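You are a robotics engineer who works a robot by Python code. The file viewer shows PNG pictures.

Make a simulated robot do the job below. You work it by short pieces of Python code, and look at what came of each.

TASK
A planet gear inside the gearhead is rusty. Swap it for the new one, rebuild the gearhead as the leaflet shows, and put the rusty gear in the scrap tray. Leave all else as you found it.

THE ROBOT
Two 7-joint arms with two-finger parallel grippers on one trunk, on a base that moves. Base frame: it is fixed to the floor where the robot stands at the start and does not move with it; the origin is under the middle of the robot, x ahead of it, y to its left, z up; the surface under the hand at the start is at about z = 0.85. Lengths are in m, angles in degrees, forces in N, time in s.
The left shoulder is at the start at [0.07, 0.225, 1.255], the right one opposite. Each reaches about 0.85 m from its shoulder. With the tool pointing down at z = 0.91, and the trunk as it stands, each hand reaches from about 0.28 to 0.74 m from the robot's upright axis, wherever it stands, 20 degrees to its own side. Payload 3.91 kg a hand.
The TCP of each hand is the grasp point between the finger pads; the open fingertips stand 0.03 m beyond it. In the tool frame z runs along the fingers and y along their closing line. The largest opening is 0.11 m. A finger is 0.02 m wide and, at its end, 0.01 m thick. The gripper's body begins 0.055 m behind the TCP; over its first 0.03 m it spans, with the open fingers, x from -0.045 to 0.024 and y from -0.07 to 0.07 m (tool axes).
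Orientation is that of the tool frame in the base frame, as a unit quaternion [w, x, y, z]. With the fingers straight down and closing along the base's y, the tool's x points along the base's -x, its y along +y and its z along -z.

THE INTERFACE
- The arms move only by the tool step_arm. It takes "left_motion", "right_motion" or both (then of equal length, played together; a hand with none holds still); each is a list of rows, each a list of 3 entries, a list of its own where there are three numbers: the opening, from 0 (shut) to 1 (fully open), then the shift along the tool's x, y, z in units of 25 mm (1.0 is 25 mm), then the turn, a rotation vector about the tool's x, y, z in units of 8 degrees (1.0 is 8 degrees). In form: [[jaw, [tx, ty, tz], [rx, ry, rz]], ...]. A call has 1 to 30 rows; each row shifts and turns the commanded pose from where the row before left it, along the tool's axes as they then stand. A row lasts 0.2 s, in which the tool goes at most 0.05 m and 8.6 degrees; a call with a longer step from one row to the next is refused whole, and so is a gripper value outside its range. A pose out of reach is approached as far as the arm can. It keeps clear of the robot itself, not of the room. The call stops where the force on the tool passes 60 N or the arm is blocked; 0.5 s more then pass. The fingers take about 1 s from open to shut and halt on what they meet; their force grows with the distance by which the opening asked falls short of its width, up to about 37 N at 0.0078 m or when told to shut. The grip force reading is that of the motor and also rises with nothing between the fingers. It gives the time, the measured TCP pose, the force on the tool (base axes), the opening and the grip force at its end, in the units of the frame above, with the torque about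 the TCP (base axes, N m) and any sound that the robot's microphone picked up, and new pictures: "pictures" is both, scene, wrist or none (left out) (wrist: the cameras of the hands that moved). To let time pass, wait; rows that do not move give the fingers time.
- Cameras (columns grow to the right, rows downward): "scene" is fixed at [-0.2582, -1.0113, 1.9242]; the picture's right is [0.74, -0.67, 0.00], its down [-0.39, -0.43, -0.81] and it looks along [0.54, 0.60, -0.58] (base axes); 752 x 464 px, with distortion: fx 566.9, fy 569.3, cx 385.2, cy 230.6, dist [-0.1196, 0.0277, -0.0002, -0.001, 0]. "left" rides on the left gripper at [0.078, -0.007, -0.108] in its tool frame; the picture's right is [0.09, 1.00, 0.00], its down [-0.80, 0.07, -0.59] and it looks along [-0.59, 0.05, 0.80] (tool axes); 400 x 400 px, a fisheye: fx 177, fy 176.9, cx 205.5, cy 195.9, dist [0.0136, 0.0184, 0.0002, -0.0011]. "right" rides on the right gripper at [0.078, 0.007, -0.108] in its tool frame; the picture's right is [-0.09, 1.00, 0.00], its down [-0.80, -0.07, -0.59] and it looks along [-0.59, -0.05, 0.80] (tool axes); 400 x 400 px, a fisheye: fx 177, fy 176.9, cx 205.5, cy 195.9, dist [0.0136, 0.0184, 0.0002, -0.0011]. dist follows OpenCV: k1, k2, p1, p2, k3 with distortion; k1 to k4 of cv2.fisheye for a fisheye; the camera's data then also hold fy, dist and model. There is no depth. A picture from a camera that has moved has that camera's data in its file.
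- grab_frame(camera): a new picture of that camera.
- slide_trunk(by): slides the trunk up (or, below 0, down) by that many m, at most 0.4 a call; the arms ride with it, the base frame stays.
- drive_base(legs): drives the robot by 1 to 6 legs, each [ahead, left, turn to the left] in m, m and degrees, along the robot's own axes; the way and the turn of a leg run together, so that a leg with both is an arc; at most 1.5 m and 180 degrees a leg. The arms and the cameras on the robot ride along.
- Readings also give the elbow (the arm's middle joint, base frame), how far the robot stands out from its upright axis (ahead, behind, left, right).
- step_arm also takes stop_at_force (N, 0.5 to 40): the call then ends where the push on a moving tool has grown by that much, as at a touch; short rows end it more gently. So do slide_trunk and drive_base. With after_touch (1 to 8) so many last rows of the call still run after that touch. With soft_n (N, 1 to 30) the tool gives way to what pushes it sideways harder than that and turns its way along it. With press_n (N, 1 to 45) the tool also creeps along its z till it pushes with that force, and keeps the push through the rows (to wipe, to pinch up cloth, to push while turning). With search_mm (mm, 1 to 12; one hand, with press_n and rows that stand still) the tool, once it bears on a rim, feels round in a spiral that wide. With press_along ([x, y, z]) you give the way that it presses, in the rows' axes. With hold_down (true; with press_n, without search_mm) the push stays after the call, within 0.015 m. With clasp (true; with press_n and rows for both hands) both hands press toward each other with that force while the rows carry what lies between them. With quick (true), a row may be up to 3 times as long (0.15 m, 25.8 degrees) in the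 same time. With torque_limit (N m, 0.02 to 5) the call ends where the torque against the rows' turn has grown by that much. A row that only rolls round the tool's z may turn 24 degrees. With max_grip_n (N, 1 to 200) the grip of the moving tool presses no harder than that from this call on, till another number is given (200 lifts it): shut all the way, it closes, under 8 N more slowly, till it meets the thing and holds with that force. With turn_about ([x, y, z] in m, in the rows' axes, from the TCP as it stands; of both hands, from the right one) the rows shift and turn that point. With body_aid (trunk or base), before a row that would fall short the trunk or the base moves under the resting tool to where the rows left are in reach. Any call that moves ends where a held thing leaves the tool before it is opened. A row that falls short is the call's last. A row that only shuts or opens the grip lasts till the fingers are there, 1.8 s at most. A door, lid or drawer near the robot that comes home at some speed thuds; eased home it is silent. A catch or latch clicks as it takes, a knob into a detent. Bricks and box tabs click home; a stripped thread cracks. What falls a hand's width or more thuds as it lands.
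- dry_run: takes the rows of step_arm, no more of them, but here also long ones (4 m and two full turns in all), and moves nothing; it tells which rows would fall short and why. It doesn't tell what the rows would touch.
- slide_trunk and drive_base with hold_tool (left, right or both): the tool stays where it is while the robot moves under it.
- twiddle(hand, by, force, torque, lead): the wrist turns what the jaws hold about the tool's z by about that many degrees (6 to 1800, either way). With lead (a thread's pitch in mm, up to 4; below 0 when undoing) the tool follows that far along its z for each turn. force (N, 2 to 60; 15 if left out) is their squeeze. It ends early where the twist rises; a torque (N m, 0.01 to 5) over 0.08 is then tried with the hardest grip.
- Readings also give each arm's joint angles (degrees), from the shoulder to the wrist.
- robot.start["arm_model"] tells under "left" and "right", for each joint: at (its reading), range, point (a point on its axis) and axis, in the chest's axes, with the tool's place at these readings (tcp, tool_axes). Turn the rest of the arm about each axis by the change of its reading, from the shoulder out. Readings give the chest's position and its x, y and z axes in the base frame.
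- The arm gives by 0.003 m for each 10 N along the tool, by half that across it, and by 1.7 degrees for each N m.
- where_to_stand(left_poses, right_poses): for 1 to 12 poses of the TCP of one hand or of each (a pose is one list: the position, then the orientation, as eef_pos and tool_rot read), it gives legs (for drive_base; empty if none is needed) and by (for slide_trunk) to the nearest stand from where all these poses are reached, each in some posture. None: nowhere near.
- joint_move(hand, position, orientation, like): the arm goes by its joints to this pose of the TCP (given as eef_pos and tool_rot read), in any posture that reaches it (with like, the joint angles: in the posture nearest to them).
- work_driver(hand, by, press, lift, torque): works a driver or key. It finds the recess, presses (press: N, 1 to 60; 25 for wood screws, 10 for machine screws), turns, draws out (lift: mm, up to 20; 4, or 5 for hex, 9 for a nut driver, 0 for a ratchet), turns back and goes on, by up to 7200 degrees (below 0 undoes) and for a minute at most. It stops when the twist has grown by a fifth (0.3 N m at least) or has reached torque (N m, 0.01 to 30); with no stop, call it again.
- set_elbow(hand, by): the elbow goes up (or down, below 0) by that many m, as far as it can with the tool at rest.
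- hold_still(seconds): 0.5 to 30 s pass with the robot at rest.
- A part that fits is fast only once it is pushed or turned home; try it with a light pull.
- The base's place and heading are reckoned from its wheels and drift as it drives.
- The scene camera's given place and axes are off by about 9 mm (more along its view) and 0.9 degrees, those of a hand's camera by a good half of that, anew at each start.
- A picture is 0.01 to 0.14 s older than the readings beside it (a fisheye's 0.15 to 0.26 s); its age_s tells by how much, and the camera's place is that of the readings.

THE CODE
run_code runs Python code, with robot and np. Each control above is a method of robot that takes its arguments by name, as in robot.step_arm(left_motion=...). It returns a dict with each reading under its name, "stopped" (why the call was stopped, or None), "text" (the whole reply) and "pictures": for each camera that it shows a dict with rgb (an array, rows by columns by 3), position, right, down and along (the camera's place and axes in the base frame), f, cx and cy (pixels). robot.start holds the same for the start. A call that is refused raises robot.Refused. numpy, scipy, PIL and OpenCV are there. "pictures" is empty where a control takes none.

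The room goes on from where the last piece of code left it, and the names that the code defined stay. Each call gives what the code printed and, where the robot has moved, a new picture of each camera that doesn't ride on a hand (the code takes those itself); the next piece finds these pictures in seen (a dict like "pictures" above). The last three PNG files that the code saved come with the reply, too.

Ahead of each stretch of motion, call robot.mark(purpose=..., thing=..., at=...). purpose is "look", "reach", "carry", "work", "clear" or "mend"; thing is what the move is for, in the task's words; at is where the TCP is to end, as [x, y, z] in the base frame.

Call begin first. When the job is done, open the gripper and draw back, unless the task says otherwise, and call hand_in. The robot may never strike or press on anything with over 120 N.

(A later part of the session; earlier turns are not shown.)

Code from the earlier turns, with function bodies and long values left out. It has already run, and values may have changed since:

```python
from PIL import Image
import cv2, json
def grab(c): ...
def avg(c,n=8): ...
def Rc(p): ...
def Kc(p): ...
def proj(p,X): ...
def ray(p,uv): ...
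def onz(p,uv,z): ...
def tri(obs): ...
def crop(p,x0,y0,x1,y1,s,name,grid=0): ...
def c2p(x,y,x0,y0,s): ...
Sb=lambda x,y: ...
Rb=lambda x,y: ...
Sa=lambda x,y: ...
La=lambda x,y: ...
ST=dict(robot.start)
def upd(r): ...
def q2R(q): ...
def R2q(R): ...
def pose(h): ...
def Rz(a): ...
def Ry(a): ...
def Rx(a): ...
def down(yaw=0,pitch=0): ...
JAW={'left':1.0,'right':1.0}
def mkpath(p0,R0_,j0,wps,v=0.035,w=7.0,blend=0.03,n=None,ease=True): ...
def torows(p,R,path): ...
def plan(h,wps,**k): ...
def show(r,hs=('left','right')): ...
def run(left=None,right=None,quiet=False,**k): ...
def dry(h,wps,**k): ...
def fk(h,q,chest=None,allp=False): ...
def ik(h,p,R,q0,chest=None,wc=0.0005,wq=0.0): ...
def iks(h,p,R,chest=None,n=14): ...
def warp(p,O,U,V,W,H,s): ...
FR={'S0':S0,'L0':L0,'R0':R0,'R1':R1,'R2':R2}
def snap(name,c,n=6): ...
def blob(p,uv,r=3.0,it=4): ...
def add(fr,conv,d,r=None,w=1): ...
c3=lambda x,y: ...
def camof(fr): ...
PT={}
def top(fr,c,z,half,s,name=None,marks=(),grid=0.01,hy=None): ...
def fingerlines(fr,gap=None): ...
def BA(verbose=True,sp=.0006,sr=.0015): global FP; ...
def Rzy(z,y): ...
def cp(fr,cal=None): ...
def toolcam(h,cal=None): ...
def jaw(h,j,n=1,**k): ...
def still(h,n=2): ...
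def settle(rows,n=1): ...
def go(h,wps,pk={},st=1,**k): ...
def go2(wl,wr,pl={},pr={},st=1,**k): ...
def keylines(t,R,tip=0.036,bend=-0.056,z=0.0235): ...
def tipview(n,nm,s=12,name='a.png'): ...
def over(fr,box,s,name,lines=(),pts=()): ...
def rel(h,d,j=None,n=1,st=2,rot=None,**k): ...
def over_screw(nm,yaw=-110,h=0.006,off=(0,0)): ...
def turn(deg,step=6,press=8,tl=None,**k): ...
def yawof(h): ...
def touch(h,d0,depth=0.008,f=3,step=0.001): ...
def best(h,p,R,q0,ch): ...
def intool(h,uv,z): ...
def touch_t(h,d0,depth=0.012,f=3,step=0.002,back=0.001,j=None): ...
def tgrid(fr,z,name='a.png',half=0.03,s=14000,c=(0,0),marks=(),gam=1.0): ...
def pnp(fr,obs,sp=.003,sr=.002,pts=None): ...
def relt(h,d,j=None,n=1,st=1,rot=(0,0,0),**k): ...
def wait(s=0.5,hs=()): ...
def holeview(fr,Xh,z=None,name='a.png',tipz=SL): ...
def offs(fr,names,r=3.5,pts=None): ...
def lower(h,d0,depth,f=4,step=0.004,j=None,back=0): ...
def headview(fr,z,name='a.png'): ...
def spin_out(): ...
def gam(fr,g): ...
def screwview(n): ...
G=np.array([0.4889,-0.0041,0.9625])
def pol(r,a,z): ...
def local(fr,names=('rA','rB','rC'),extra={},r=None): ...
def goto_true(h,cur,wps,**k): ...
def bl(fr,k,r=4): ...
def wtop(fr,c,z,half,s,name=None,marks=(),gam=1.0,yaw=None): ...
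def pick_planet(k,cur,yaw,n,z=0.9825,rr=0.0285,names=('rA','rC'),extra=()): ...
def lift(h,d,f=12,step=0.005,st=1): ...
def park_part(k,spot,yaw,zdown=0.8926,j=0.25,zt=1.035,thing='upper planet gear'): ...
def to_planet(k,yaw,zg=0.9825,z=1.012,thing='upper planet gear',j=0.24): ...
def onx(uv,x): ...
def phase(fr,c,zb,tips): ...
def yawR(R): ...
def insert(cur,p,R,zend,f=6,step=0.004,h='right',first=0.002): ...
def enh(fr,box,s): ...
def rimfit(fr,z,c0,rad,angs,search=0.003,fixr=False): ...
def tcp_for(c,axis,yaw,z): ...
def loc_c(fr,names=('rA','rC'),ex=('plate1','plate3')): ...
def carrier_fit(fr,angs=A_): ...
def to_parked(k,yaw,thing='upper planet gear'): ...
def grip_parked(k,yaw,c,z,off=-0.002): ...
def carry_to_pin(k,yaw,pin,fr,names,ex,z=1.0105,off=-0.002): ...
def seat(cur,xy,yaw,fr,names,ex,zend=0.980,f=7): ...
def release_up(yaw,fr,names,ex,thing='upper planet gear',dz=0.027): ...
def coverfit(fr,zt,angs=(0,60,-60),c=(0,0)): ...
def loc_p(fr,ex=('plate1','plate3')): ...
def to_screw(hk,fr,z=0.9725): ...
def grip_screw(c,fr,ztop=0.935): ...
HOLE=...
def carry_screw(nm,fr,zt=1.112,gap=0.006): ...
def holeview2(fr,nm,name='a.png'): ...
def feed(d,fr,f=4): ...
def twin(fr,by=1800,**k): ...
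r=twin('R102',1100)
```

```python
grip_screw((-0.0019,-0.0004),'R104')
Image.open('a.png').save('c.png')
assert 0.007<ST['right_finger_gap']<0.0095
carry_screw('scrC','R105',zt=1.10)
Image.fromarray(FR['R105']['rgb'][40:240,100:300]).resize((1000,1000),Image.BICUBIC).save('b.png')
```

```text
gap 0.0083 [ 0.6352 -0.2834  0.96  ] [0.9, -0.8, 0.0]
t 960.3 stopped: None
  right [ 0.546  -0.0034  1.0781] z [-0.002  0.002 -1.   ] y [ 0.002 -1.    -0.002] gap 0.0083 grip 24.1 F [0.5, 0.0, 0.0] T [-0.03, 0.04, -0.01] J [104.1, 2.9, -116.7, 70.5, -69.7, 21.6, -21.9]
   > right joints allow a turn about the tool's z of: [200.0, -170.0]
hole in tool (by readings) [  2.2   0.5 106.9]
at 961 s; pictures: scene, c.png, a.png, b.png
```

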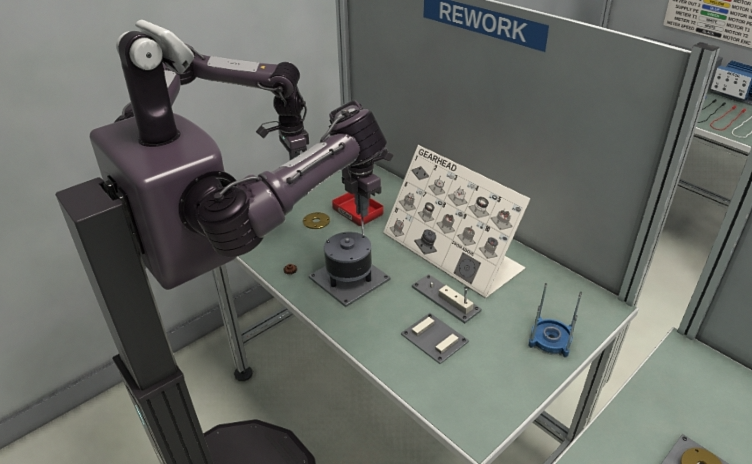

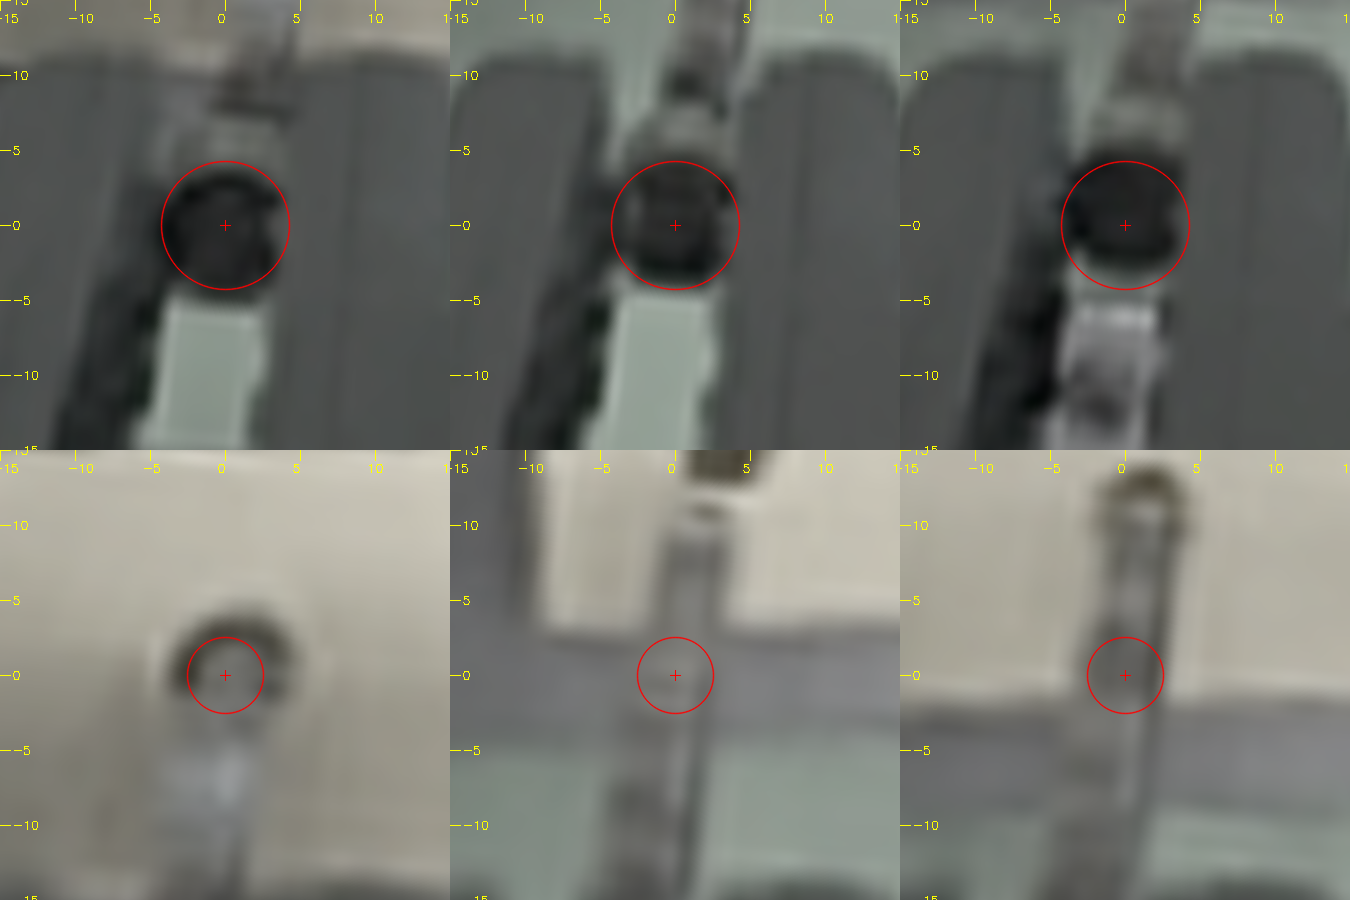

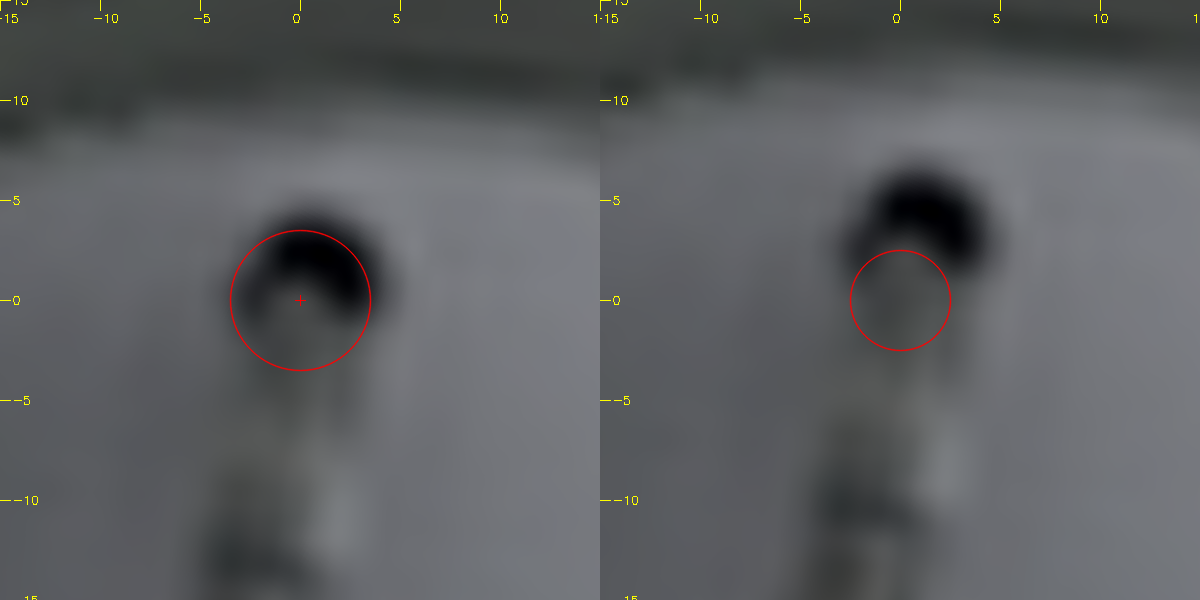

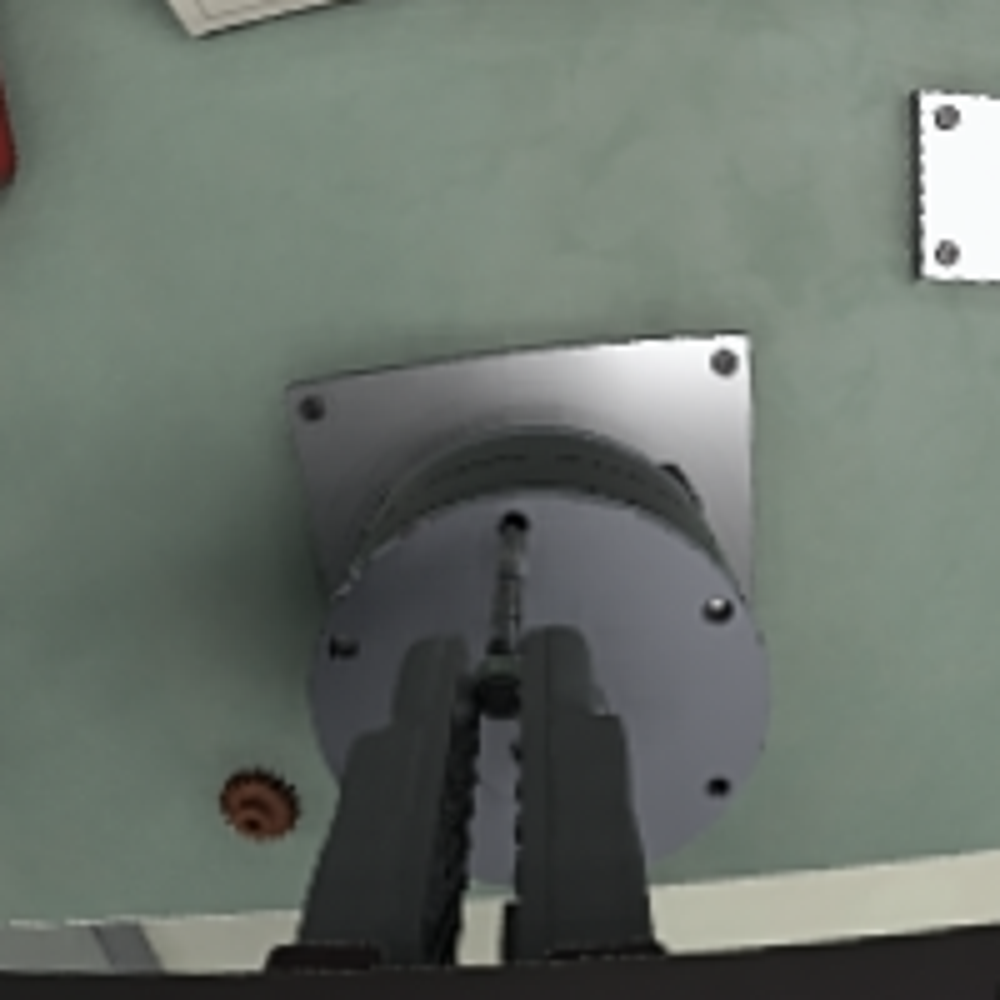

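```python
r=feed((0.0003,0.0003),'R106')
z=pose('right')[0][2]
if r['stopped'] and 1.004<z<1.009:
    Image.open('a.png').save('b.png')
    robot.mark(purpose='work',thing='long screw',at=[0.5474,-0.0027,1.003])
    r=twin('R107')
```

```text
t 964.8 stopped: stopped in row 16 (right hand): the force on the tool changed by as much as was asked; the commanded pose now lies on the row's line, as far along as the tool got
  right [ 0.5472 -0.0027  1.0052] z [-0.002  0.002 -1.   ] y [ 0.004 -1.    -0.002] gap 0.0083 grip 24.0 F [-0.4, 1.1, -0.2] T [0.01, -0.02, 0.0] J [95.9, 0.8, -120.0, 65.7, -64.3, 17.3, -22.9]
   > right joints allow a turn about the tool's z of: [210.0, -170.0]
   > stopped in row 16 (right hand): the force on the tool changed by as much as was asked; the commanded pose now lies on the row's line, as far along as the tool got
[ 0.5472 -0.0027  1.0052] [-0.45, 0.53, -0.28] 0.0083
t 1025.2 stopped: None
  right [ 0.5484 -0.0016  1.003 ] z [-0.011  0.005 -1.   ] y [ 0.546  0.838 -0.002] gap 0.0153 grip 0.0 F [-0.5, 1.0, 0.2] T [0.0, 0.02, 0.01] J [78.3, 3.6, -87.8, 55.0, -84.3, -9.9, 173.8]
   > left_mean force: [-0.04, 0.02, -0.12]
   > right_mean force: [-0.73, 0.15, 0.29]
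   > fingers rolled: 690.0
   > strokes: 9
-33.1
at 1025 s; pictures: scene, b.png, a.png
```

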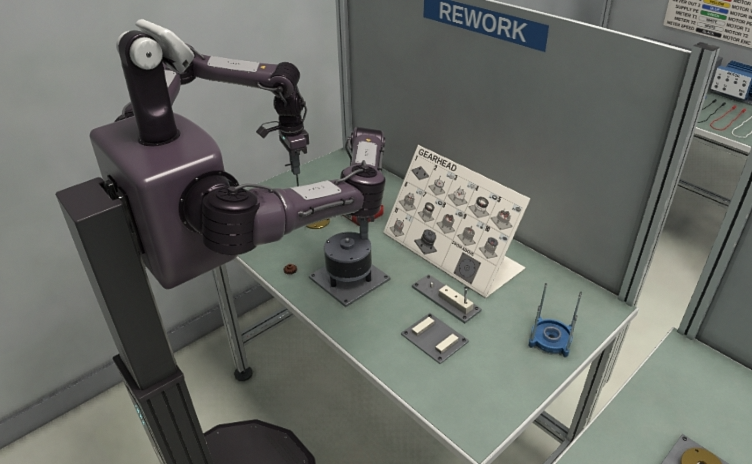

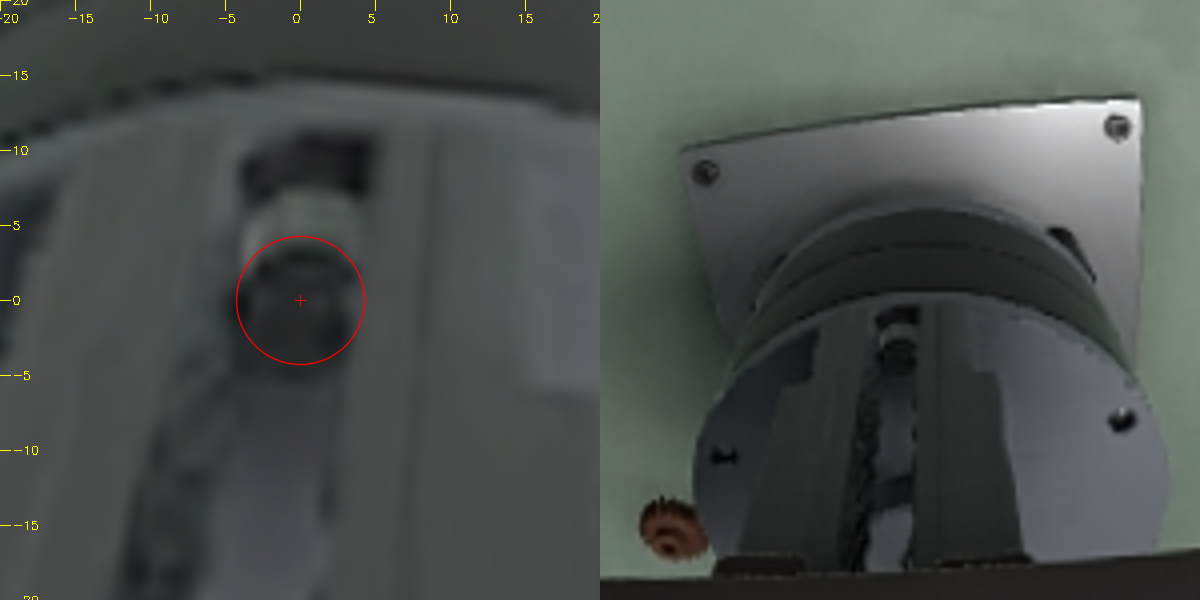

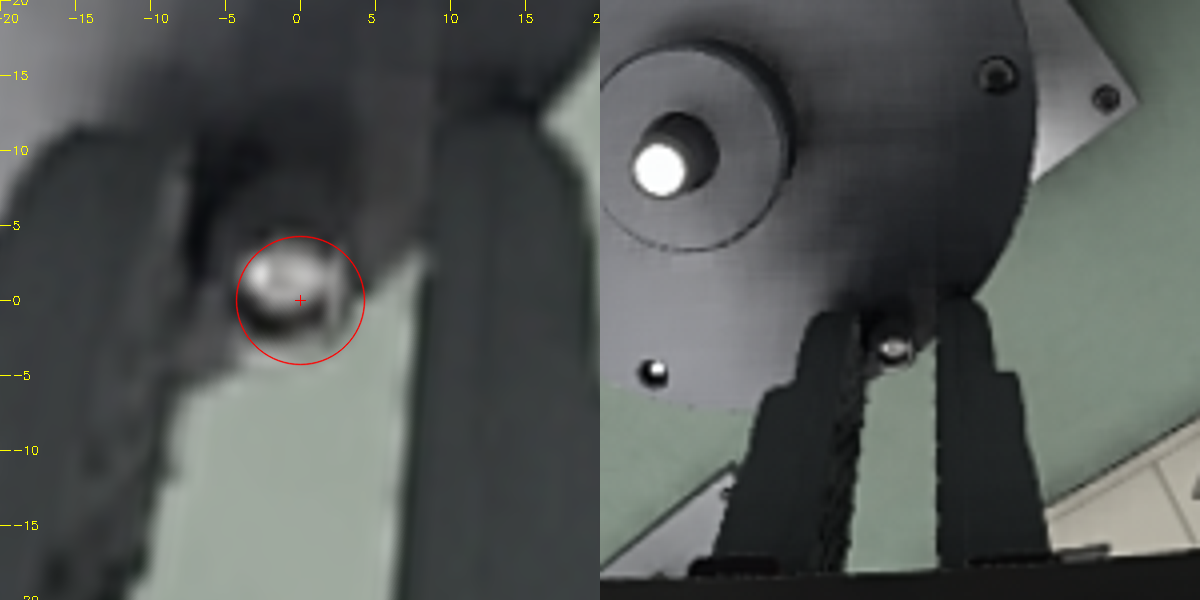

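```python
CH={'cA':np.r_[G[:2]+0.0586*np.array([np.cos(np.radians(181.4)),np.sin(np.radians(181.4))]),0.971],'cB':np.r_[G[:2]+0.0586*np.array([np.cos(np.radians(61.4)),np.sin(np.radians(61.4))]),0.971],'cC':np.r_[G[:2]+0.0586*np.array([np.cos(np.radians(301.4)),np.sin(np.radians(301.4))]),0.971]}
PT.update(CH);PT['hA']=HOLE['scrA']-[0,0,0.0005]
def vis(fr,names,name='a.png',s=3):
    t,R=FR[fr]['tcp'];im=np.array(Image.fromarray((255*(FR[fr]['rgb']/255.)**0.7).astype(np.uint8)).resize((400*s,400*s),Image.BICUBIC))
    for k in names:
        u=proj(toolcam(camof(fr)),R.inv().apply(PT[k]-t));c=tuple(((u+0.5)*s-0.5).round().astype(int).tolist());cv2.circle(im,c,12,(255,0,0),1);cv2.putText(im,k,(c[0]+14,c[1]),0,.5,(255,255,0),1)
    Image.fromarray(im[:260*s]).save(name)
vis('R107',['cA','cB','cC','hA','plate1','plate2','plate3','plate4','scrB','scrC','shaft'])
vis('R102',['cA','cB','cC','hA','plate1','plate2','plate3','plate4','scrB','scrC','shaft'],'b.png')
print(FR['R107']['tcp'][0],FR['R102']['tcp'][0],FR['R106']['tcp'][0],FR['R100']['tcp'][0])
```

```text
[ 0.5484 -0.0016  1.003 ] [0.4582 0.046  1.0039] [ 0.5472 -0.0027  1.0052] [0.4566 0.0463 1.0062]
at 1025 s; pictures: a.png, b.png
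```

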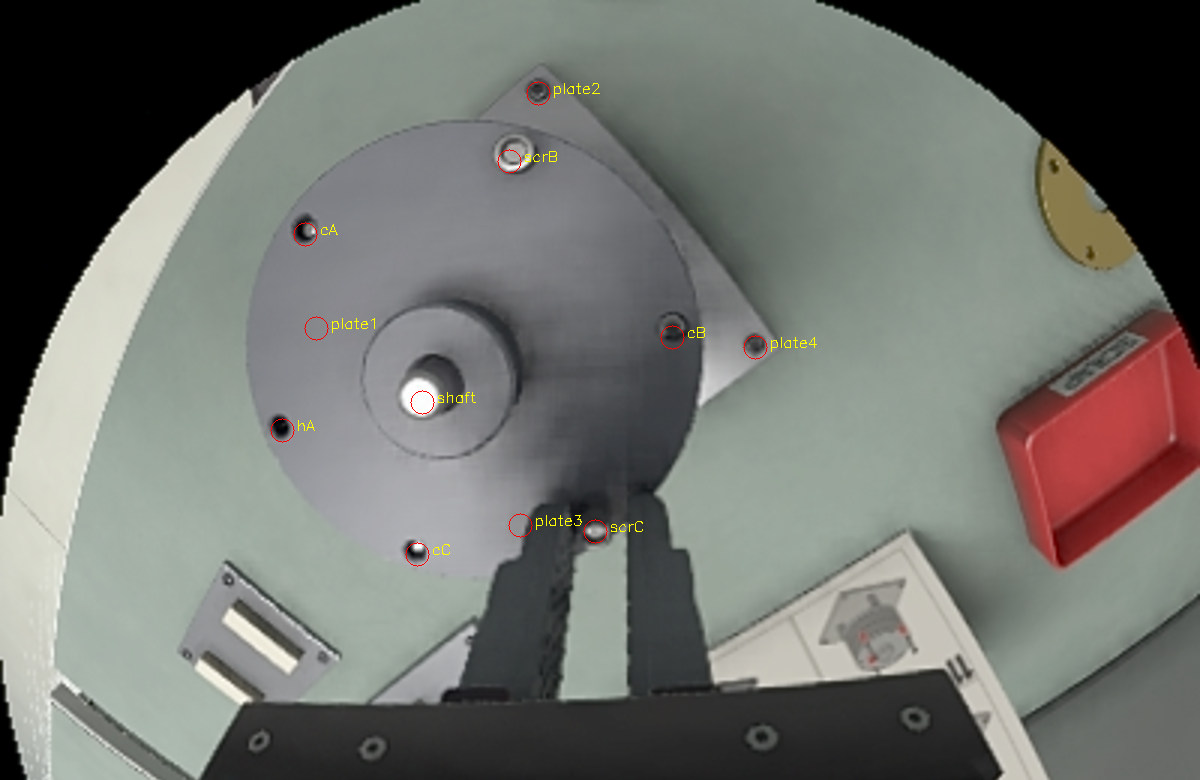

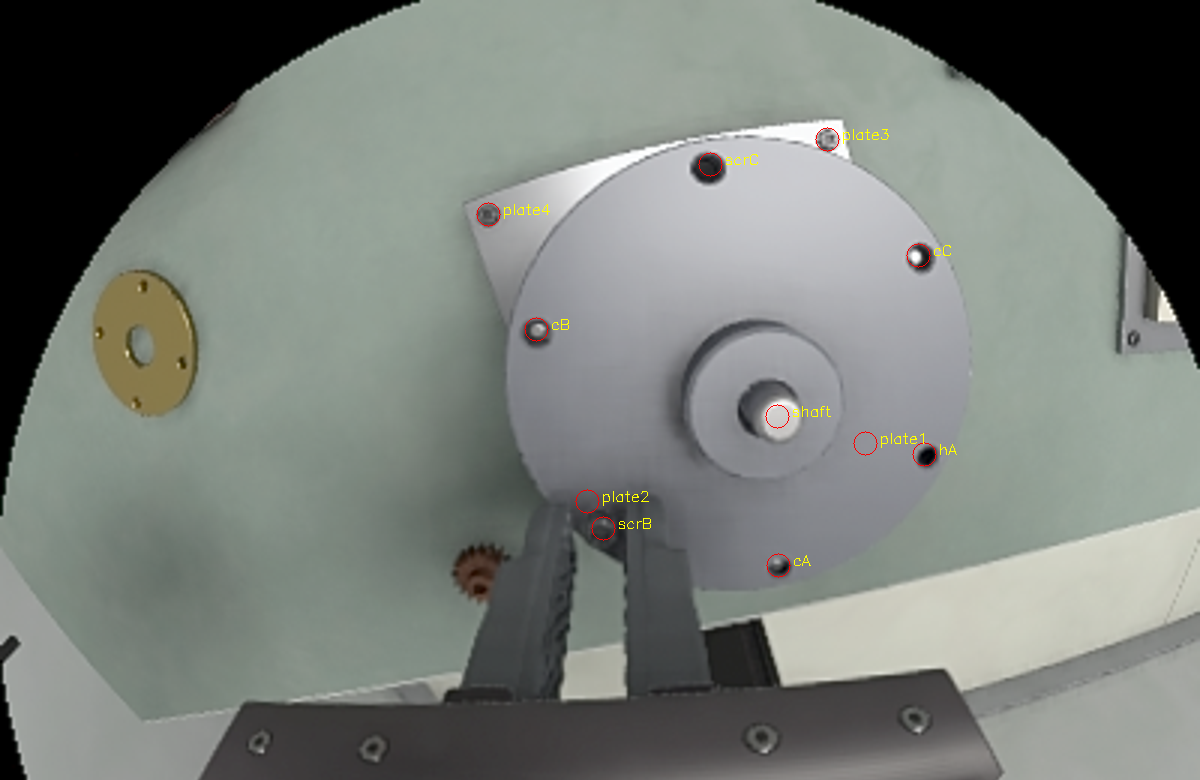

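```python
px=lambda u,v:np.array([(u+0.5)/3-0.5,(v+0.5)/3-0.5])
o=pnp('R107',{'cA':px(304.5,230),'cB':px(673,328),'hA':bl('R107','hA'),'cC':px(416,550),'plate2':bl('R107','plate2'),'plate4':bl('R107','plate4')},sp=.003,sr=.004);FR['R107']['true']=o;print(o[0].round(4),o[1].as_matrix()[:,2].round(4))
PT['hC']=HOLE['scrC']-[0,0,0.0005];PT['hB']=HOLE['scrB']-[0,0,0.0005]
o=pnp('R102',{'cA':px(779,565),'cB':px(537,331),'hA':bl('R102','hA'),'hC':px(708,167),'cC':px(920,257),'plate3':bl('R102','plate3'),'plate4':bl('R102','plate4')},sp=.003,sr=.004);FR['R102']['true']=o;print(o[0].round(4),o[1].as_matrix()[:,2].round(4))
Image.fromarray(np.vstack([np.hstack([wtop(fr,HOLE[nm],z,0.012,16000,marks=[tuple(HOLE[nm][:2])+(0.00425,)],gam=.6) for z in (0.976,0.978,0.980)]) for fr,nm in (('R107','scrC'),('R102','scrB'),('R107','scrB'))])).save('a.png')
```

```text
R107 d(mm,mrad) [ 1.3 -1.3 -0.3  1.2 -0.3 -3. ] res [-0.3 -0.4 -0.   0.5  0.4 -0.3 -0.   0.1 -0.4  0.2  0.3 -0. ]
[ 0.5497 -0.0029  1.0027] [-0.0106  0.0066 -0.9999]
R102 d(mm,mrad) [ 0.5  0.3 -0.6 -2.1 -1.2 -2. ] res [ 0.3  0.7 -0.  -0.  -0.6 -0.3  0.3 -0.1 -0.3 -0.1  0.2 -0.3  0.2  0. ]
[0.4587 0.0463 1.0033] [-0.0049 -0.0036 -1.    ]
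at 1025 s; pictures: a.png
```

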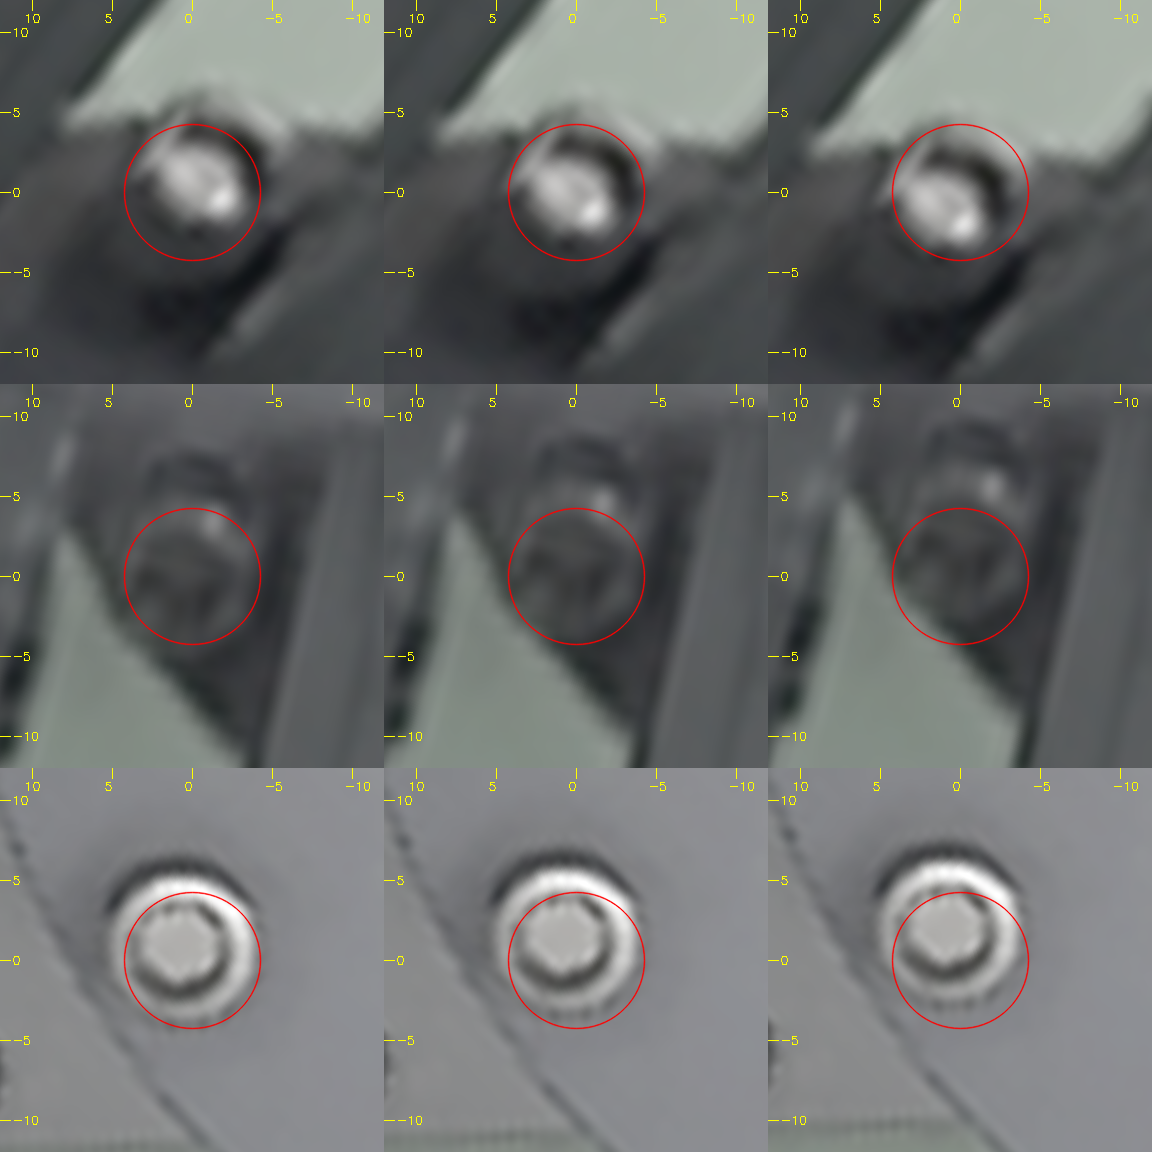

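```python
robot.mark(purpose='work',thing='long screw',at=[0.5474,-0.0027,1.002])
relt('right',[0.0,-0.001,-0.001],st=0,quiet=True)
r=twin('R108',1400)
```

```text
t 1090.6 stopped: None
  right [ 0.5484 -0.0027  1.0013] z [-0.014  0.01  -1.   ] y [0.539 0.842 0.001] gap 0.0353 grip 0.0 F [0.2, -0.3, 0.5] T [0.01, 0.0, 0.03] J [78.4, 3.7, -87.8, 55.0, -84.3, -9.5, 173.3]
   > left_mean force: [0.03, -0.07, -0.18]
   > right_mean force: [-0.78, -0.44, 0.75]
   > fingers rolled: 360.0
   > strokes: 8
-32.6
at 1091 s; pictures: scene, a.png
```

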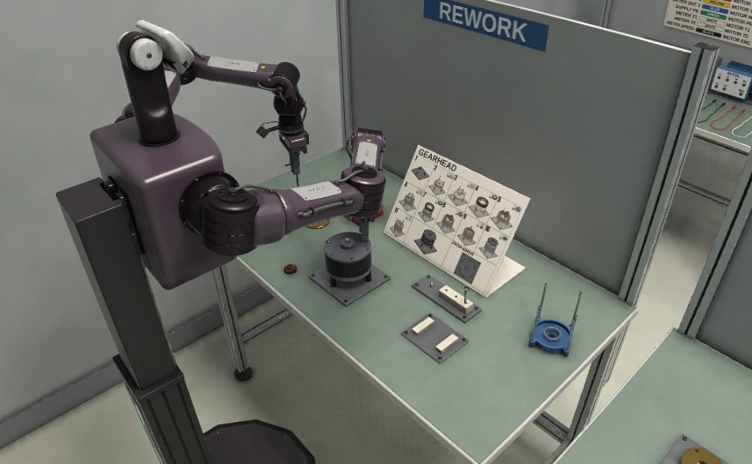

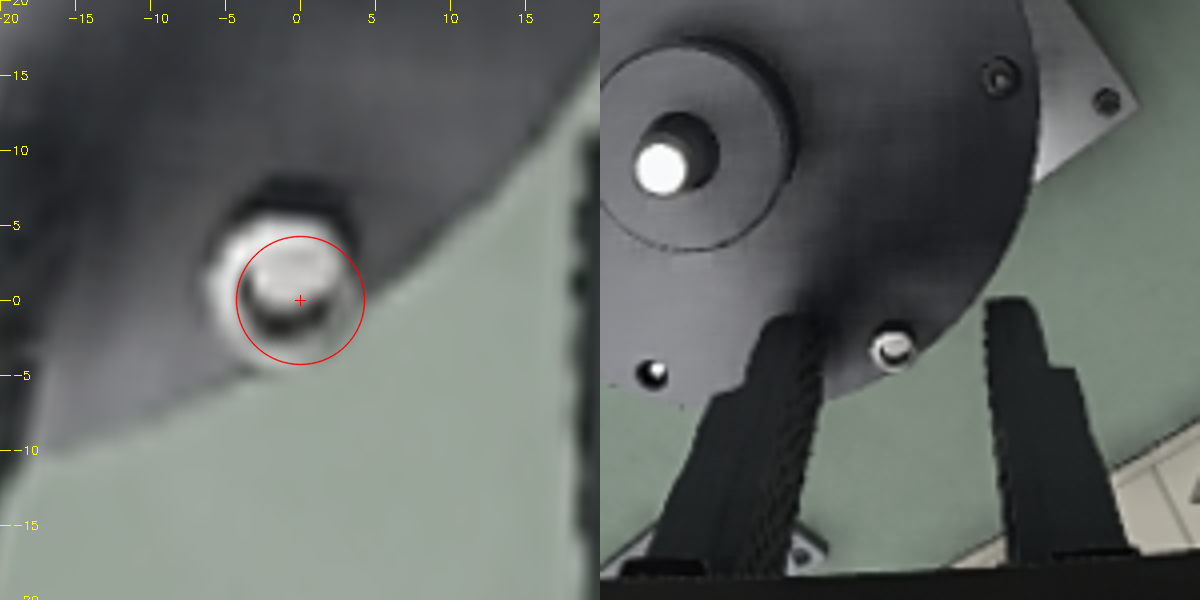

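```python
vis('R108',['cA','cB','cC','hA','plate2','plate4','scrB','scrC','shaft'],'b.png')
def ring_c(fr,k,r=5.0):
    # centre of a dowel hole (dark ring with a bright pin): centroid of what differs from the cover
    t,R=FR[fr]['tcp'];u=proj(toolcam(camof(fr)),R.inv().apply(PT[k]-t));g=FR[fr]['rgb'].astype(float).mean(2)
    Y,X=np.mgrid[:400,:400]
    for it in range(3):
        d=np.hypot(X-u[0],Y-u[1]);bg=np.median(g[(d>r+2)&(d<r+4)]);m=((g<bg*0.72)&(d<r+2)).astype(np.uint8)
        pts=np.column_stack(np.nonzero(m)[::-1]).astype(np.float32)
        if len(pts)<4: return u
        (cx,cy),rad=cv2.minEnclosingCircle(pts);u=np.array([cx,cy])
    return u
obs={k:ring_c('R108',k) for k in ('cA','cB','cC','hA')};obs.update({k:bl('R108',k) for k in ('plate2','plate4')});print(obs)
o=pnp('R108',obs,sp=.003,sr=.004);FR['R108']['true']=o;print(o[0].round(4),o[1].as_matrix()[:,2].round(4))
Image.fromarray(np.vstack([np.hstack([wtop(fr,HOLE[nm],z,0.012,16000,marks=[tuple(HOLE[nm][:2])+(0.00425,)],gam=.6) for z in (0.976,0.978,0.980)]) for fr,nm in (('R108','scrC'),('R108','scrB'))])).save('a.png')
```

```text
{'cA': array([101. ,  74.5]), 'cB': array([224.80882263, 109.3235321 ]), 'cC': array([137.31817627, 183.31817627]), 'hA': array([ 92.3181839 , 141.31817627]), 'plate2': array([179.7628365 ,  29.72228617]), 'plate4': array([251.29083131, 114.96018335])}
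R108 d(mm,mrad) [ 1.6 -0.6 -0.2  3.4  1.4 -2.1] res [-0.1  0.1 -0.   0.3  0.2  0.1 -0.  -0.5 -0.3 -0.1  0.2  0.1]
[ 0.55   -0.0033  1.0011] [-0.015   0.0137 -0.9998]
at 1091 s; pictures: b.png, a.png
```

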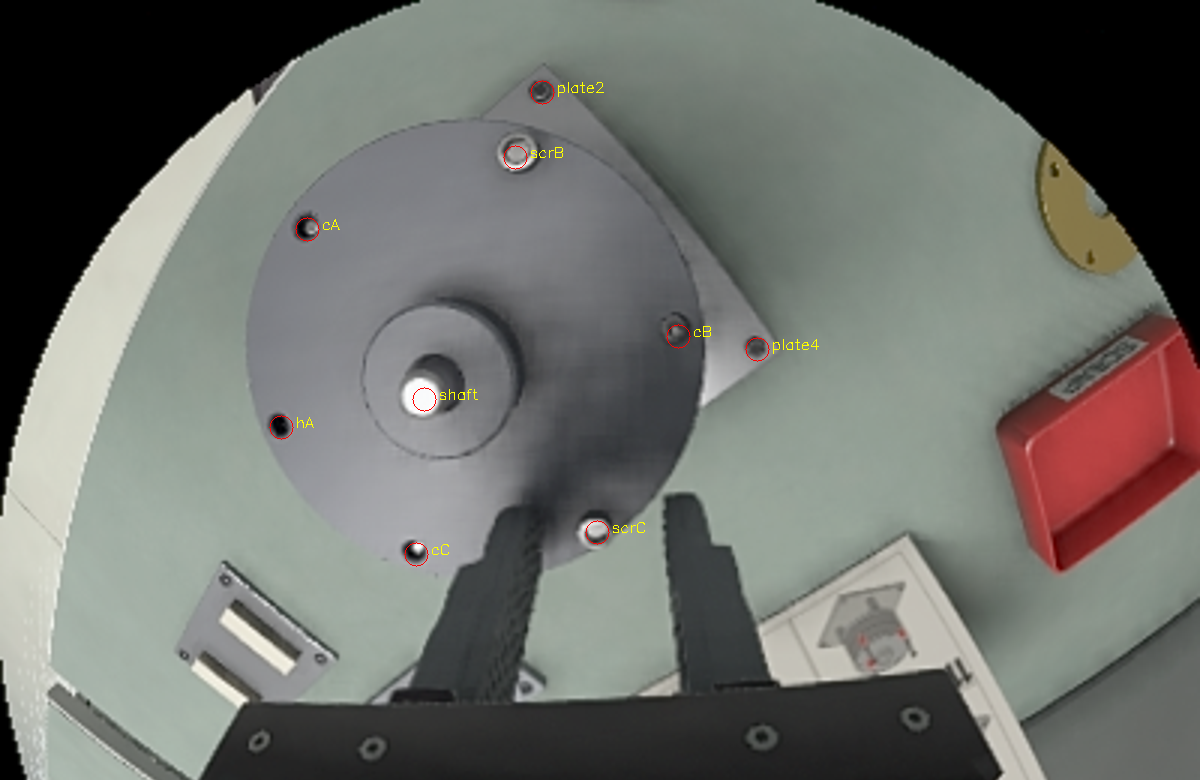

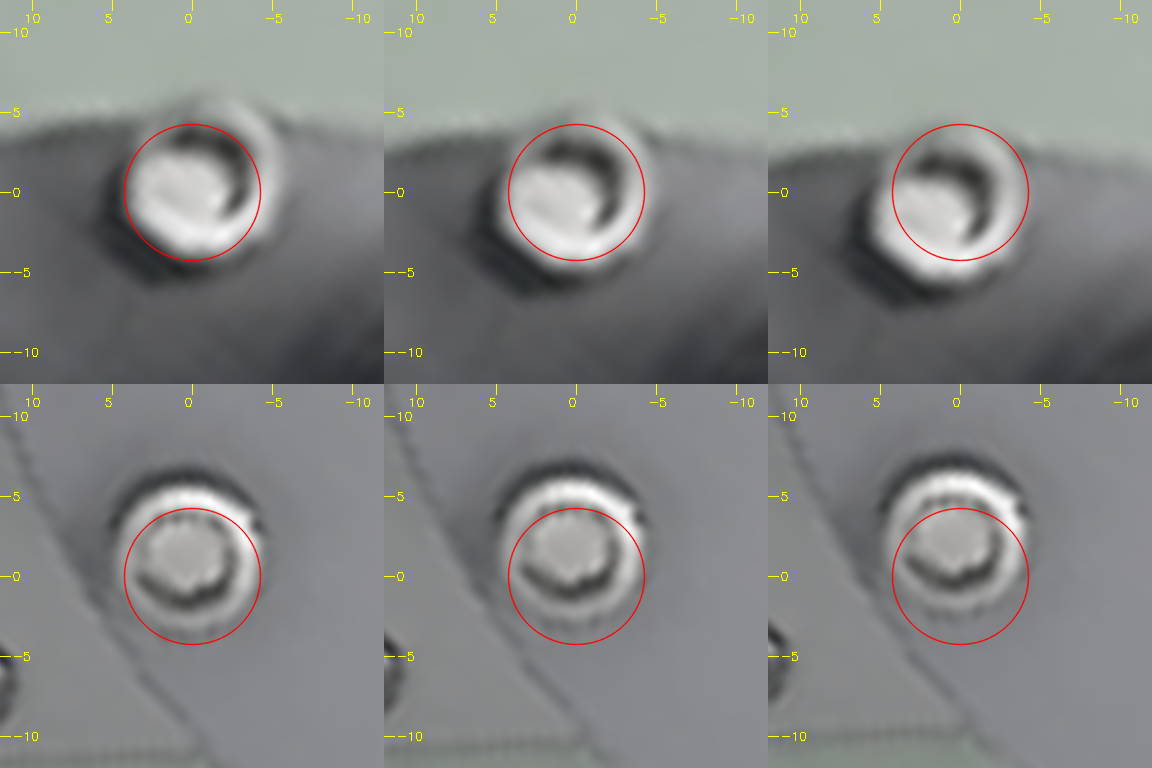

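```python
def roll(deg,j,step=23,**k):
    n=int(np.ceil(abs(deg)/step));return [[j,[0,0,0],[0,0,deg/n/8]]]*n
def stroke(deg,tl=0.1,step=16):
    y0=yawof('right');j0=ST['right_joint angles'][6]
    r=run(right=[[0,[0,0,0],[0,0,0]]],max_grip_n=25,quiet=True);g=ST['right_finger_gap'];print('gap',g,ST['right_ft_force'])
    if not 0.007<g<0.0098: return None
    r=run(right=roll(deg,0,step),torque_limit=tl);print('yaw',y0,'->',yawof('right'),'j7',j0,'->',ST['right_joint angles'][6]);return r
cur=FR['R108']['true']
robot.mark(purpose='work',thing='long screw',at=[0.5474,-0.0027,1.0035])
rows=torows(cur[0],cur[1],[(np.array([0.5476,-0.0028,1.0038]),down(yawR(cur[1])),0.2)])+roll(-290,0.16)
r=run(right=rows);wait()
snap('R109','right',10)
Image.fromarray(np.hstack([tgrid('R109',0.0265,None,half=0.02,s=15000,marks=[(0,0),(0,0,0.00425)],gam=.7),np.array(Image.fromarray(FR['R109']['rgb'][90:240,125:275]).resize((600,600),Image.BICUBIC))])).save('a.png')
print(pose('right')[0],yawof('right'))
```

```text
t 1091.8 stopped: None
  right [ 0.5481 -0.0029  1.0012] z [-0.014  0.01  -1.   ] y [0.539 0.842 0.001] gap 0.0235 grip 0.1 F [-0.2, -0.6, -0.4] T [0.0, -0.04, 0.01] J [78.3, 3.9, -87.7, 55.3, -84.3, -9.6, 173.4]
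   > right hand out of reach, approached as far as the arm can: row 1 (row 1: joint 5, 7 at its end (1 is at the shoulder); short by 0.005 m and 1.0 degrees)
   > right joints allow a turn about the tool's z of: [0.0, -360.0]
[ 0.5486 -0.0031  1.0014] -32.6
at 1092 s; pictures: scene, a.png
```

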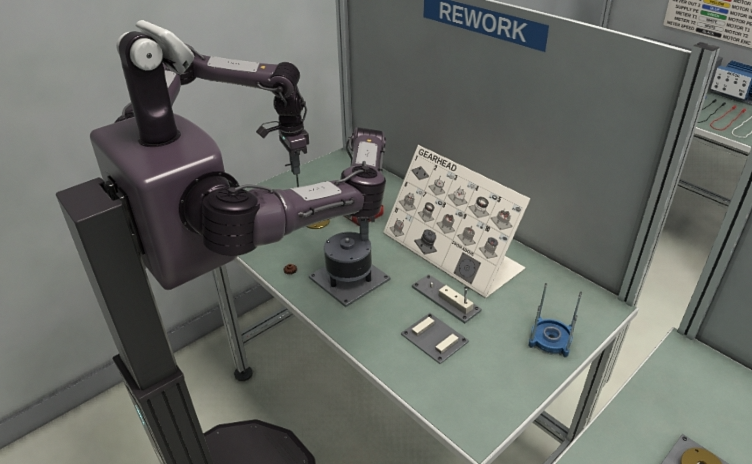

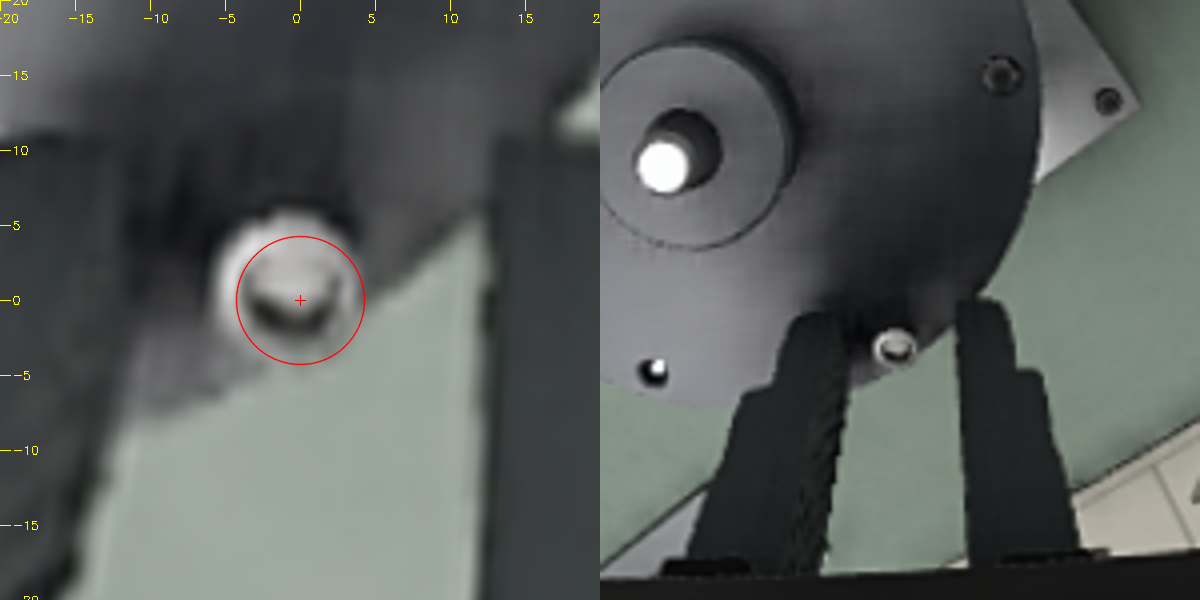

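```python
obs={k:ring_c('R109',k) for k in ('cA','cB','cC','hA')};obs.update({k:bl('R109',k) for k in ('plate2','plate4')})
cur=pnp('R109',obs,sp=.003,sr=.004);FR['R109']['true']=cur;print(cur[0].round(4),cur[1].as_matrix()[:,2].round(4))
y0=yawR(cur[1]);p0=cur[0];p1=np.array([0.5476,-0.0028,1.0038])
path=[(p0+[0,0,0.001],Rz(8)*cur[1],0.2),(p0+[0,0,0.002],Rz(16)*cur[1],0.2),((p0+p1)/2+[0,0,0.001],Rz(24)*cur[1],0.2),(p1,down(y0+31),0.2)]
rowsb=torows(cur[0],cur[1],path)+roll(-255,0.16)
print(robot.dry_run(right_motion=rowsb)['text'])
print([(j['range'],round(j['at'],1)) for j in robot.start['arm_model']['right']['joints']] if 'joints' in robot.start['arm_model']['right'] else robot.start['arm_model']['right'].keys())
```

```text
R109 d(mm,mrad) [ 1.3 -0.5  0.2  2.   1.8 -2.4] res [-0.6 -0.4 -0.1  0.6  0.5 -0.   0.4 -0.5 -0.4  0.2  0.2  0.1]
[ 0.5499 -0.0036  1.0016] [-0.0155  0.0123 -0.9998]
every row is in reach
dict_keys(['at', 'range', 'point', 'axis', 'slides', 'tcp', 'tool_axes'])
at 1092 s; pictures: scene
```

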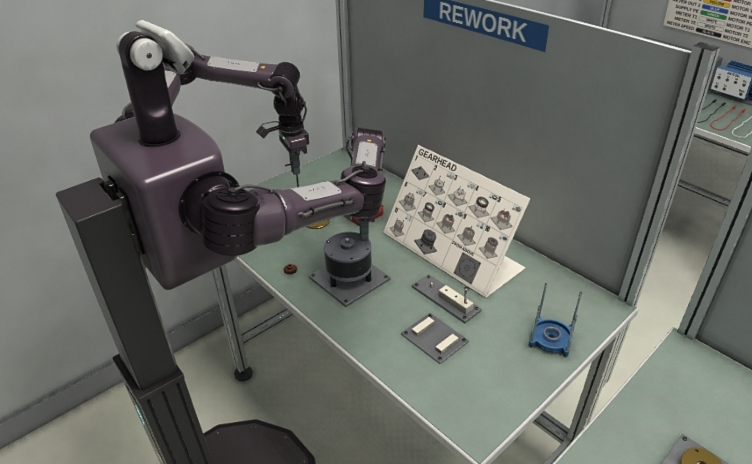

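```python
print(robot.start['arm_model']['right']['range'])
r=run(right=rowsb);wait()
snap('R110','right',10)
def hv(fr,z=0.0265,name='a.png'):
    Image.fromarray(np.hstack([tgrid(fr,z,None,half=0.02,s=15000,marks=[(0,0),(0,0,0.00425)],gam=.7),np.array(Image.fromarray(FR[fr]['rgb'][90:240,125:275]).resize((600,600),Image.BICUBIC))])).save(name)
hv('R110');print(pose('right')[0],yawof('right'))
```

```text
[[-66.0, 170.0], [-23.0, 147.0], [-147.0, 147.0], [2.0, 144.0], [-84.0, 84.0], [-115.0, 115.0], [-172.0, 172.0]]
t 1096.0 stopped: None
  right [ 5.4730e-01 -9.0000e-04  1.0048e+00] z [-0.002 -0.007 -1.   ] y [ 0.959 -0.284 -0.   ] gap 0.0176 grip 0.1 F [-0.9, -0.4, 0.5] T [0.01, 0.02, -0.02] J [99.8, -2.2, -128.8, 67.4, -56.5, 23.1, -90.3]
   > right joints allow a turn about the tool's z of: [280.0, -90.0]
[ 5.4740e-01 -9.0000e-04  1.0051e+00] -106.8
at 1097 s; pictures: scene, a.png
```

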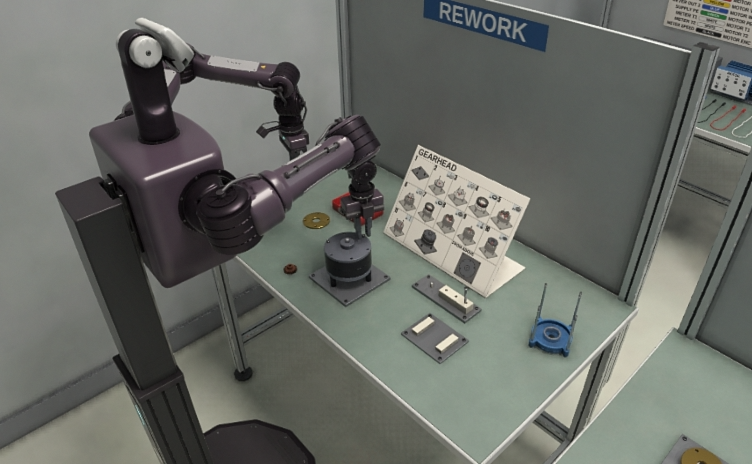

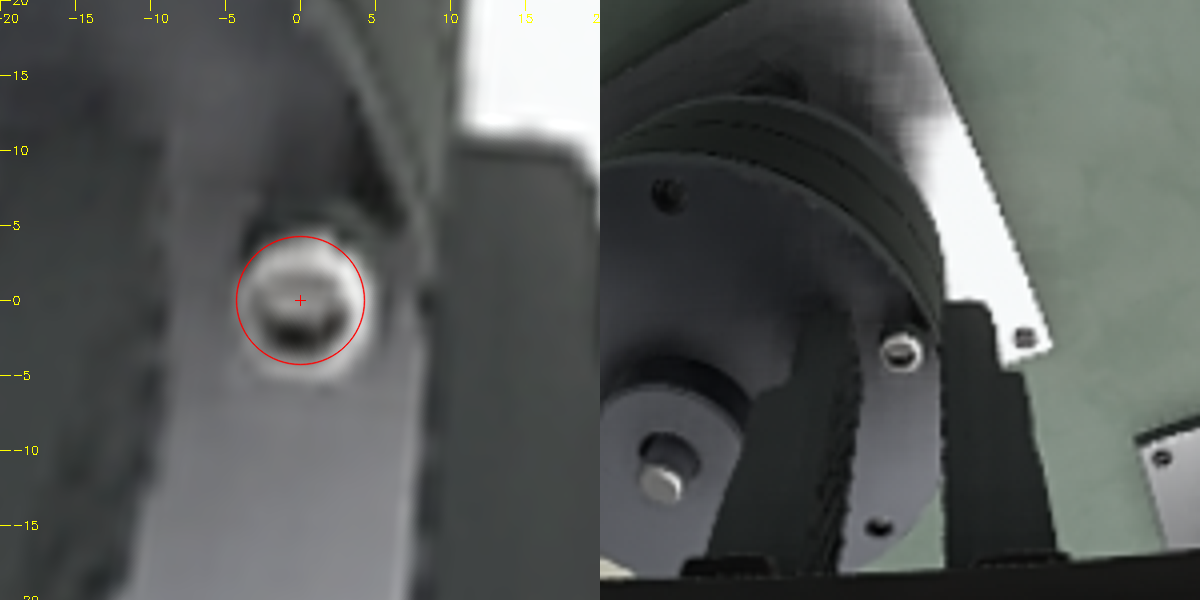

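```python
relt('right',[-0.0008,0.0003,0.0012],j=0.13,st=0,quiet=True)
r=stroke(240)
wait();snap('R111','right',10);hv('R111');print(ST['right_wrist_torque'],ST['right_mean force'],ST['right_finger_gap'])
```

```text
gap 0.0088 [-0.4, 0.3, 0.0]
t 1102.3 stopped: None
  right [ 0.5473 -0.0024  1.0035] z [ 0.004  0.004 -1.   ] y [-0.229  0.974  0.004] gap 0.0088 grip 20.1 F [-0.6, 2.2, 0.0] T [0.1, -0.03, -0.02] J [89.4, 2.7, -110.5, 62.4, -70.9, 8.5, 138.1]
   > right joints allow a turn about the tool's z of: [40.0, -330.0]
yaw -106.8 -> 13.2 j7 -90.0 -> 138.1
[0.1, -0.03, -0.01] [0.97, 2.69, -0.25] 0.0088
at 1103 s; pictures: scene, a.png
```

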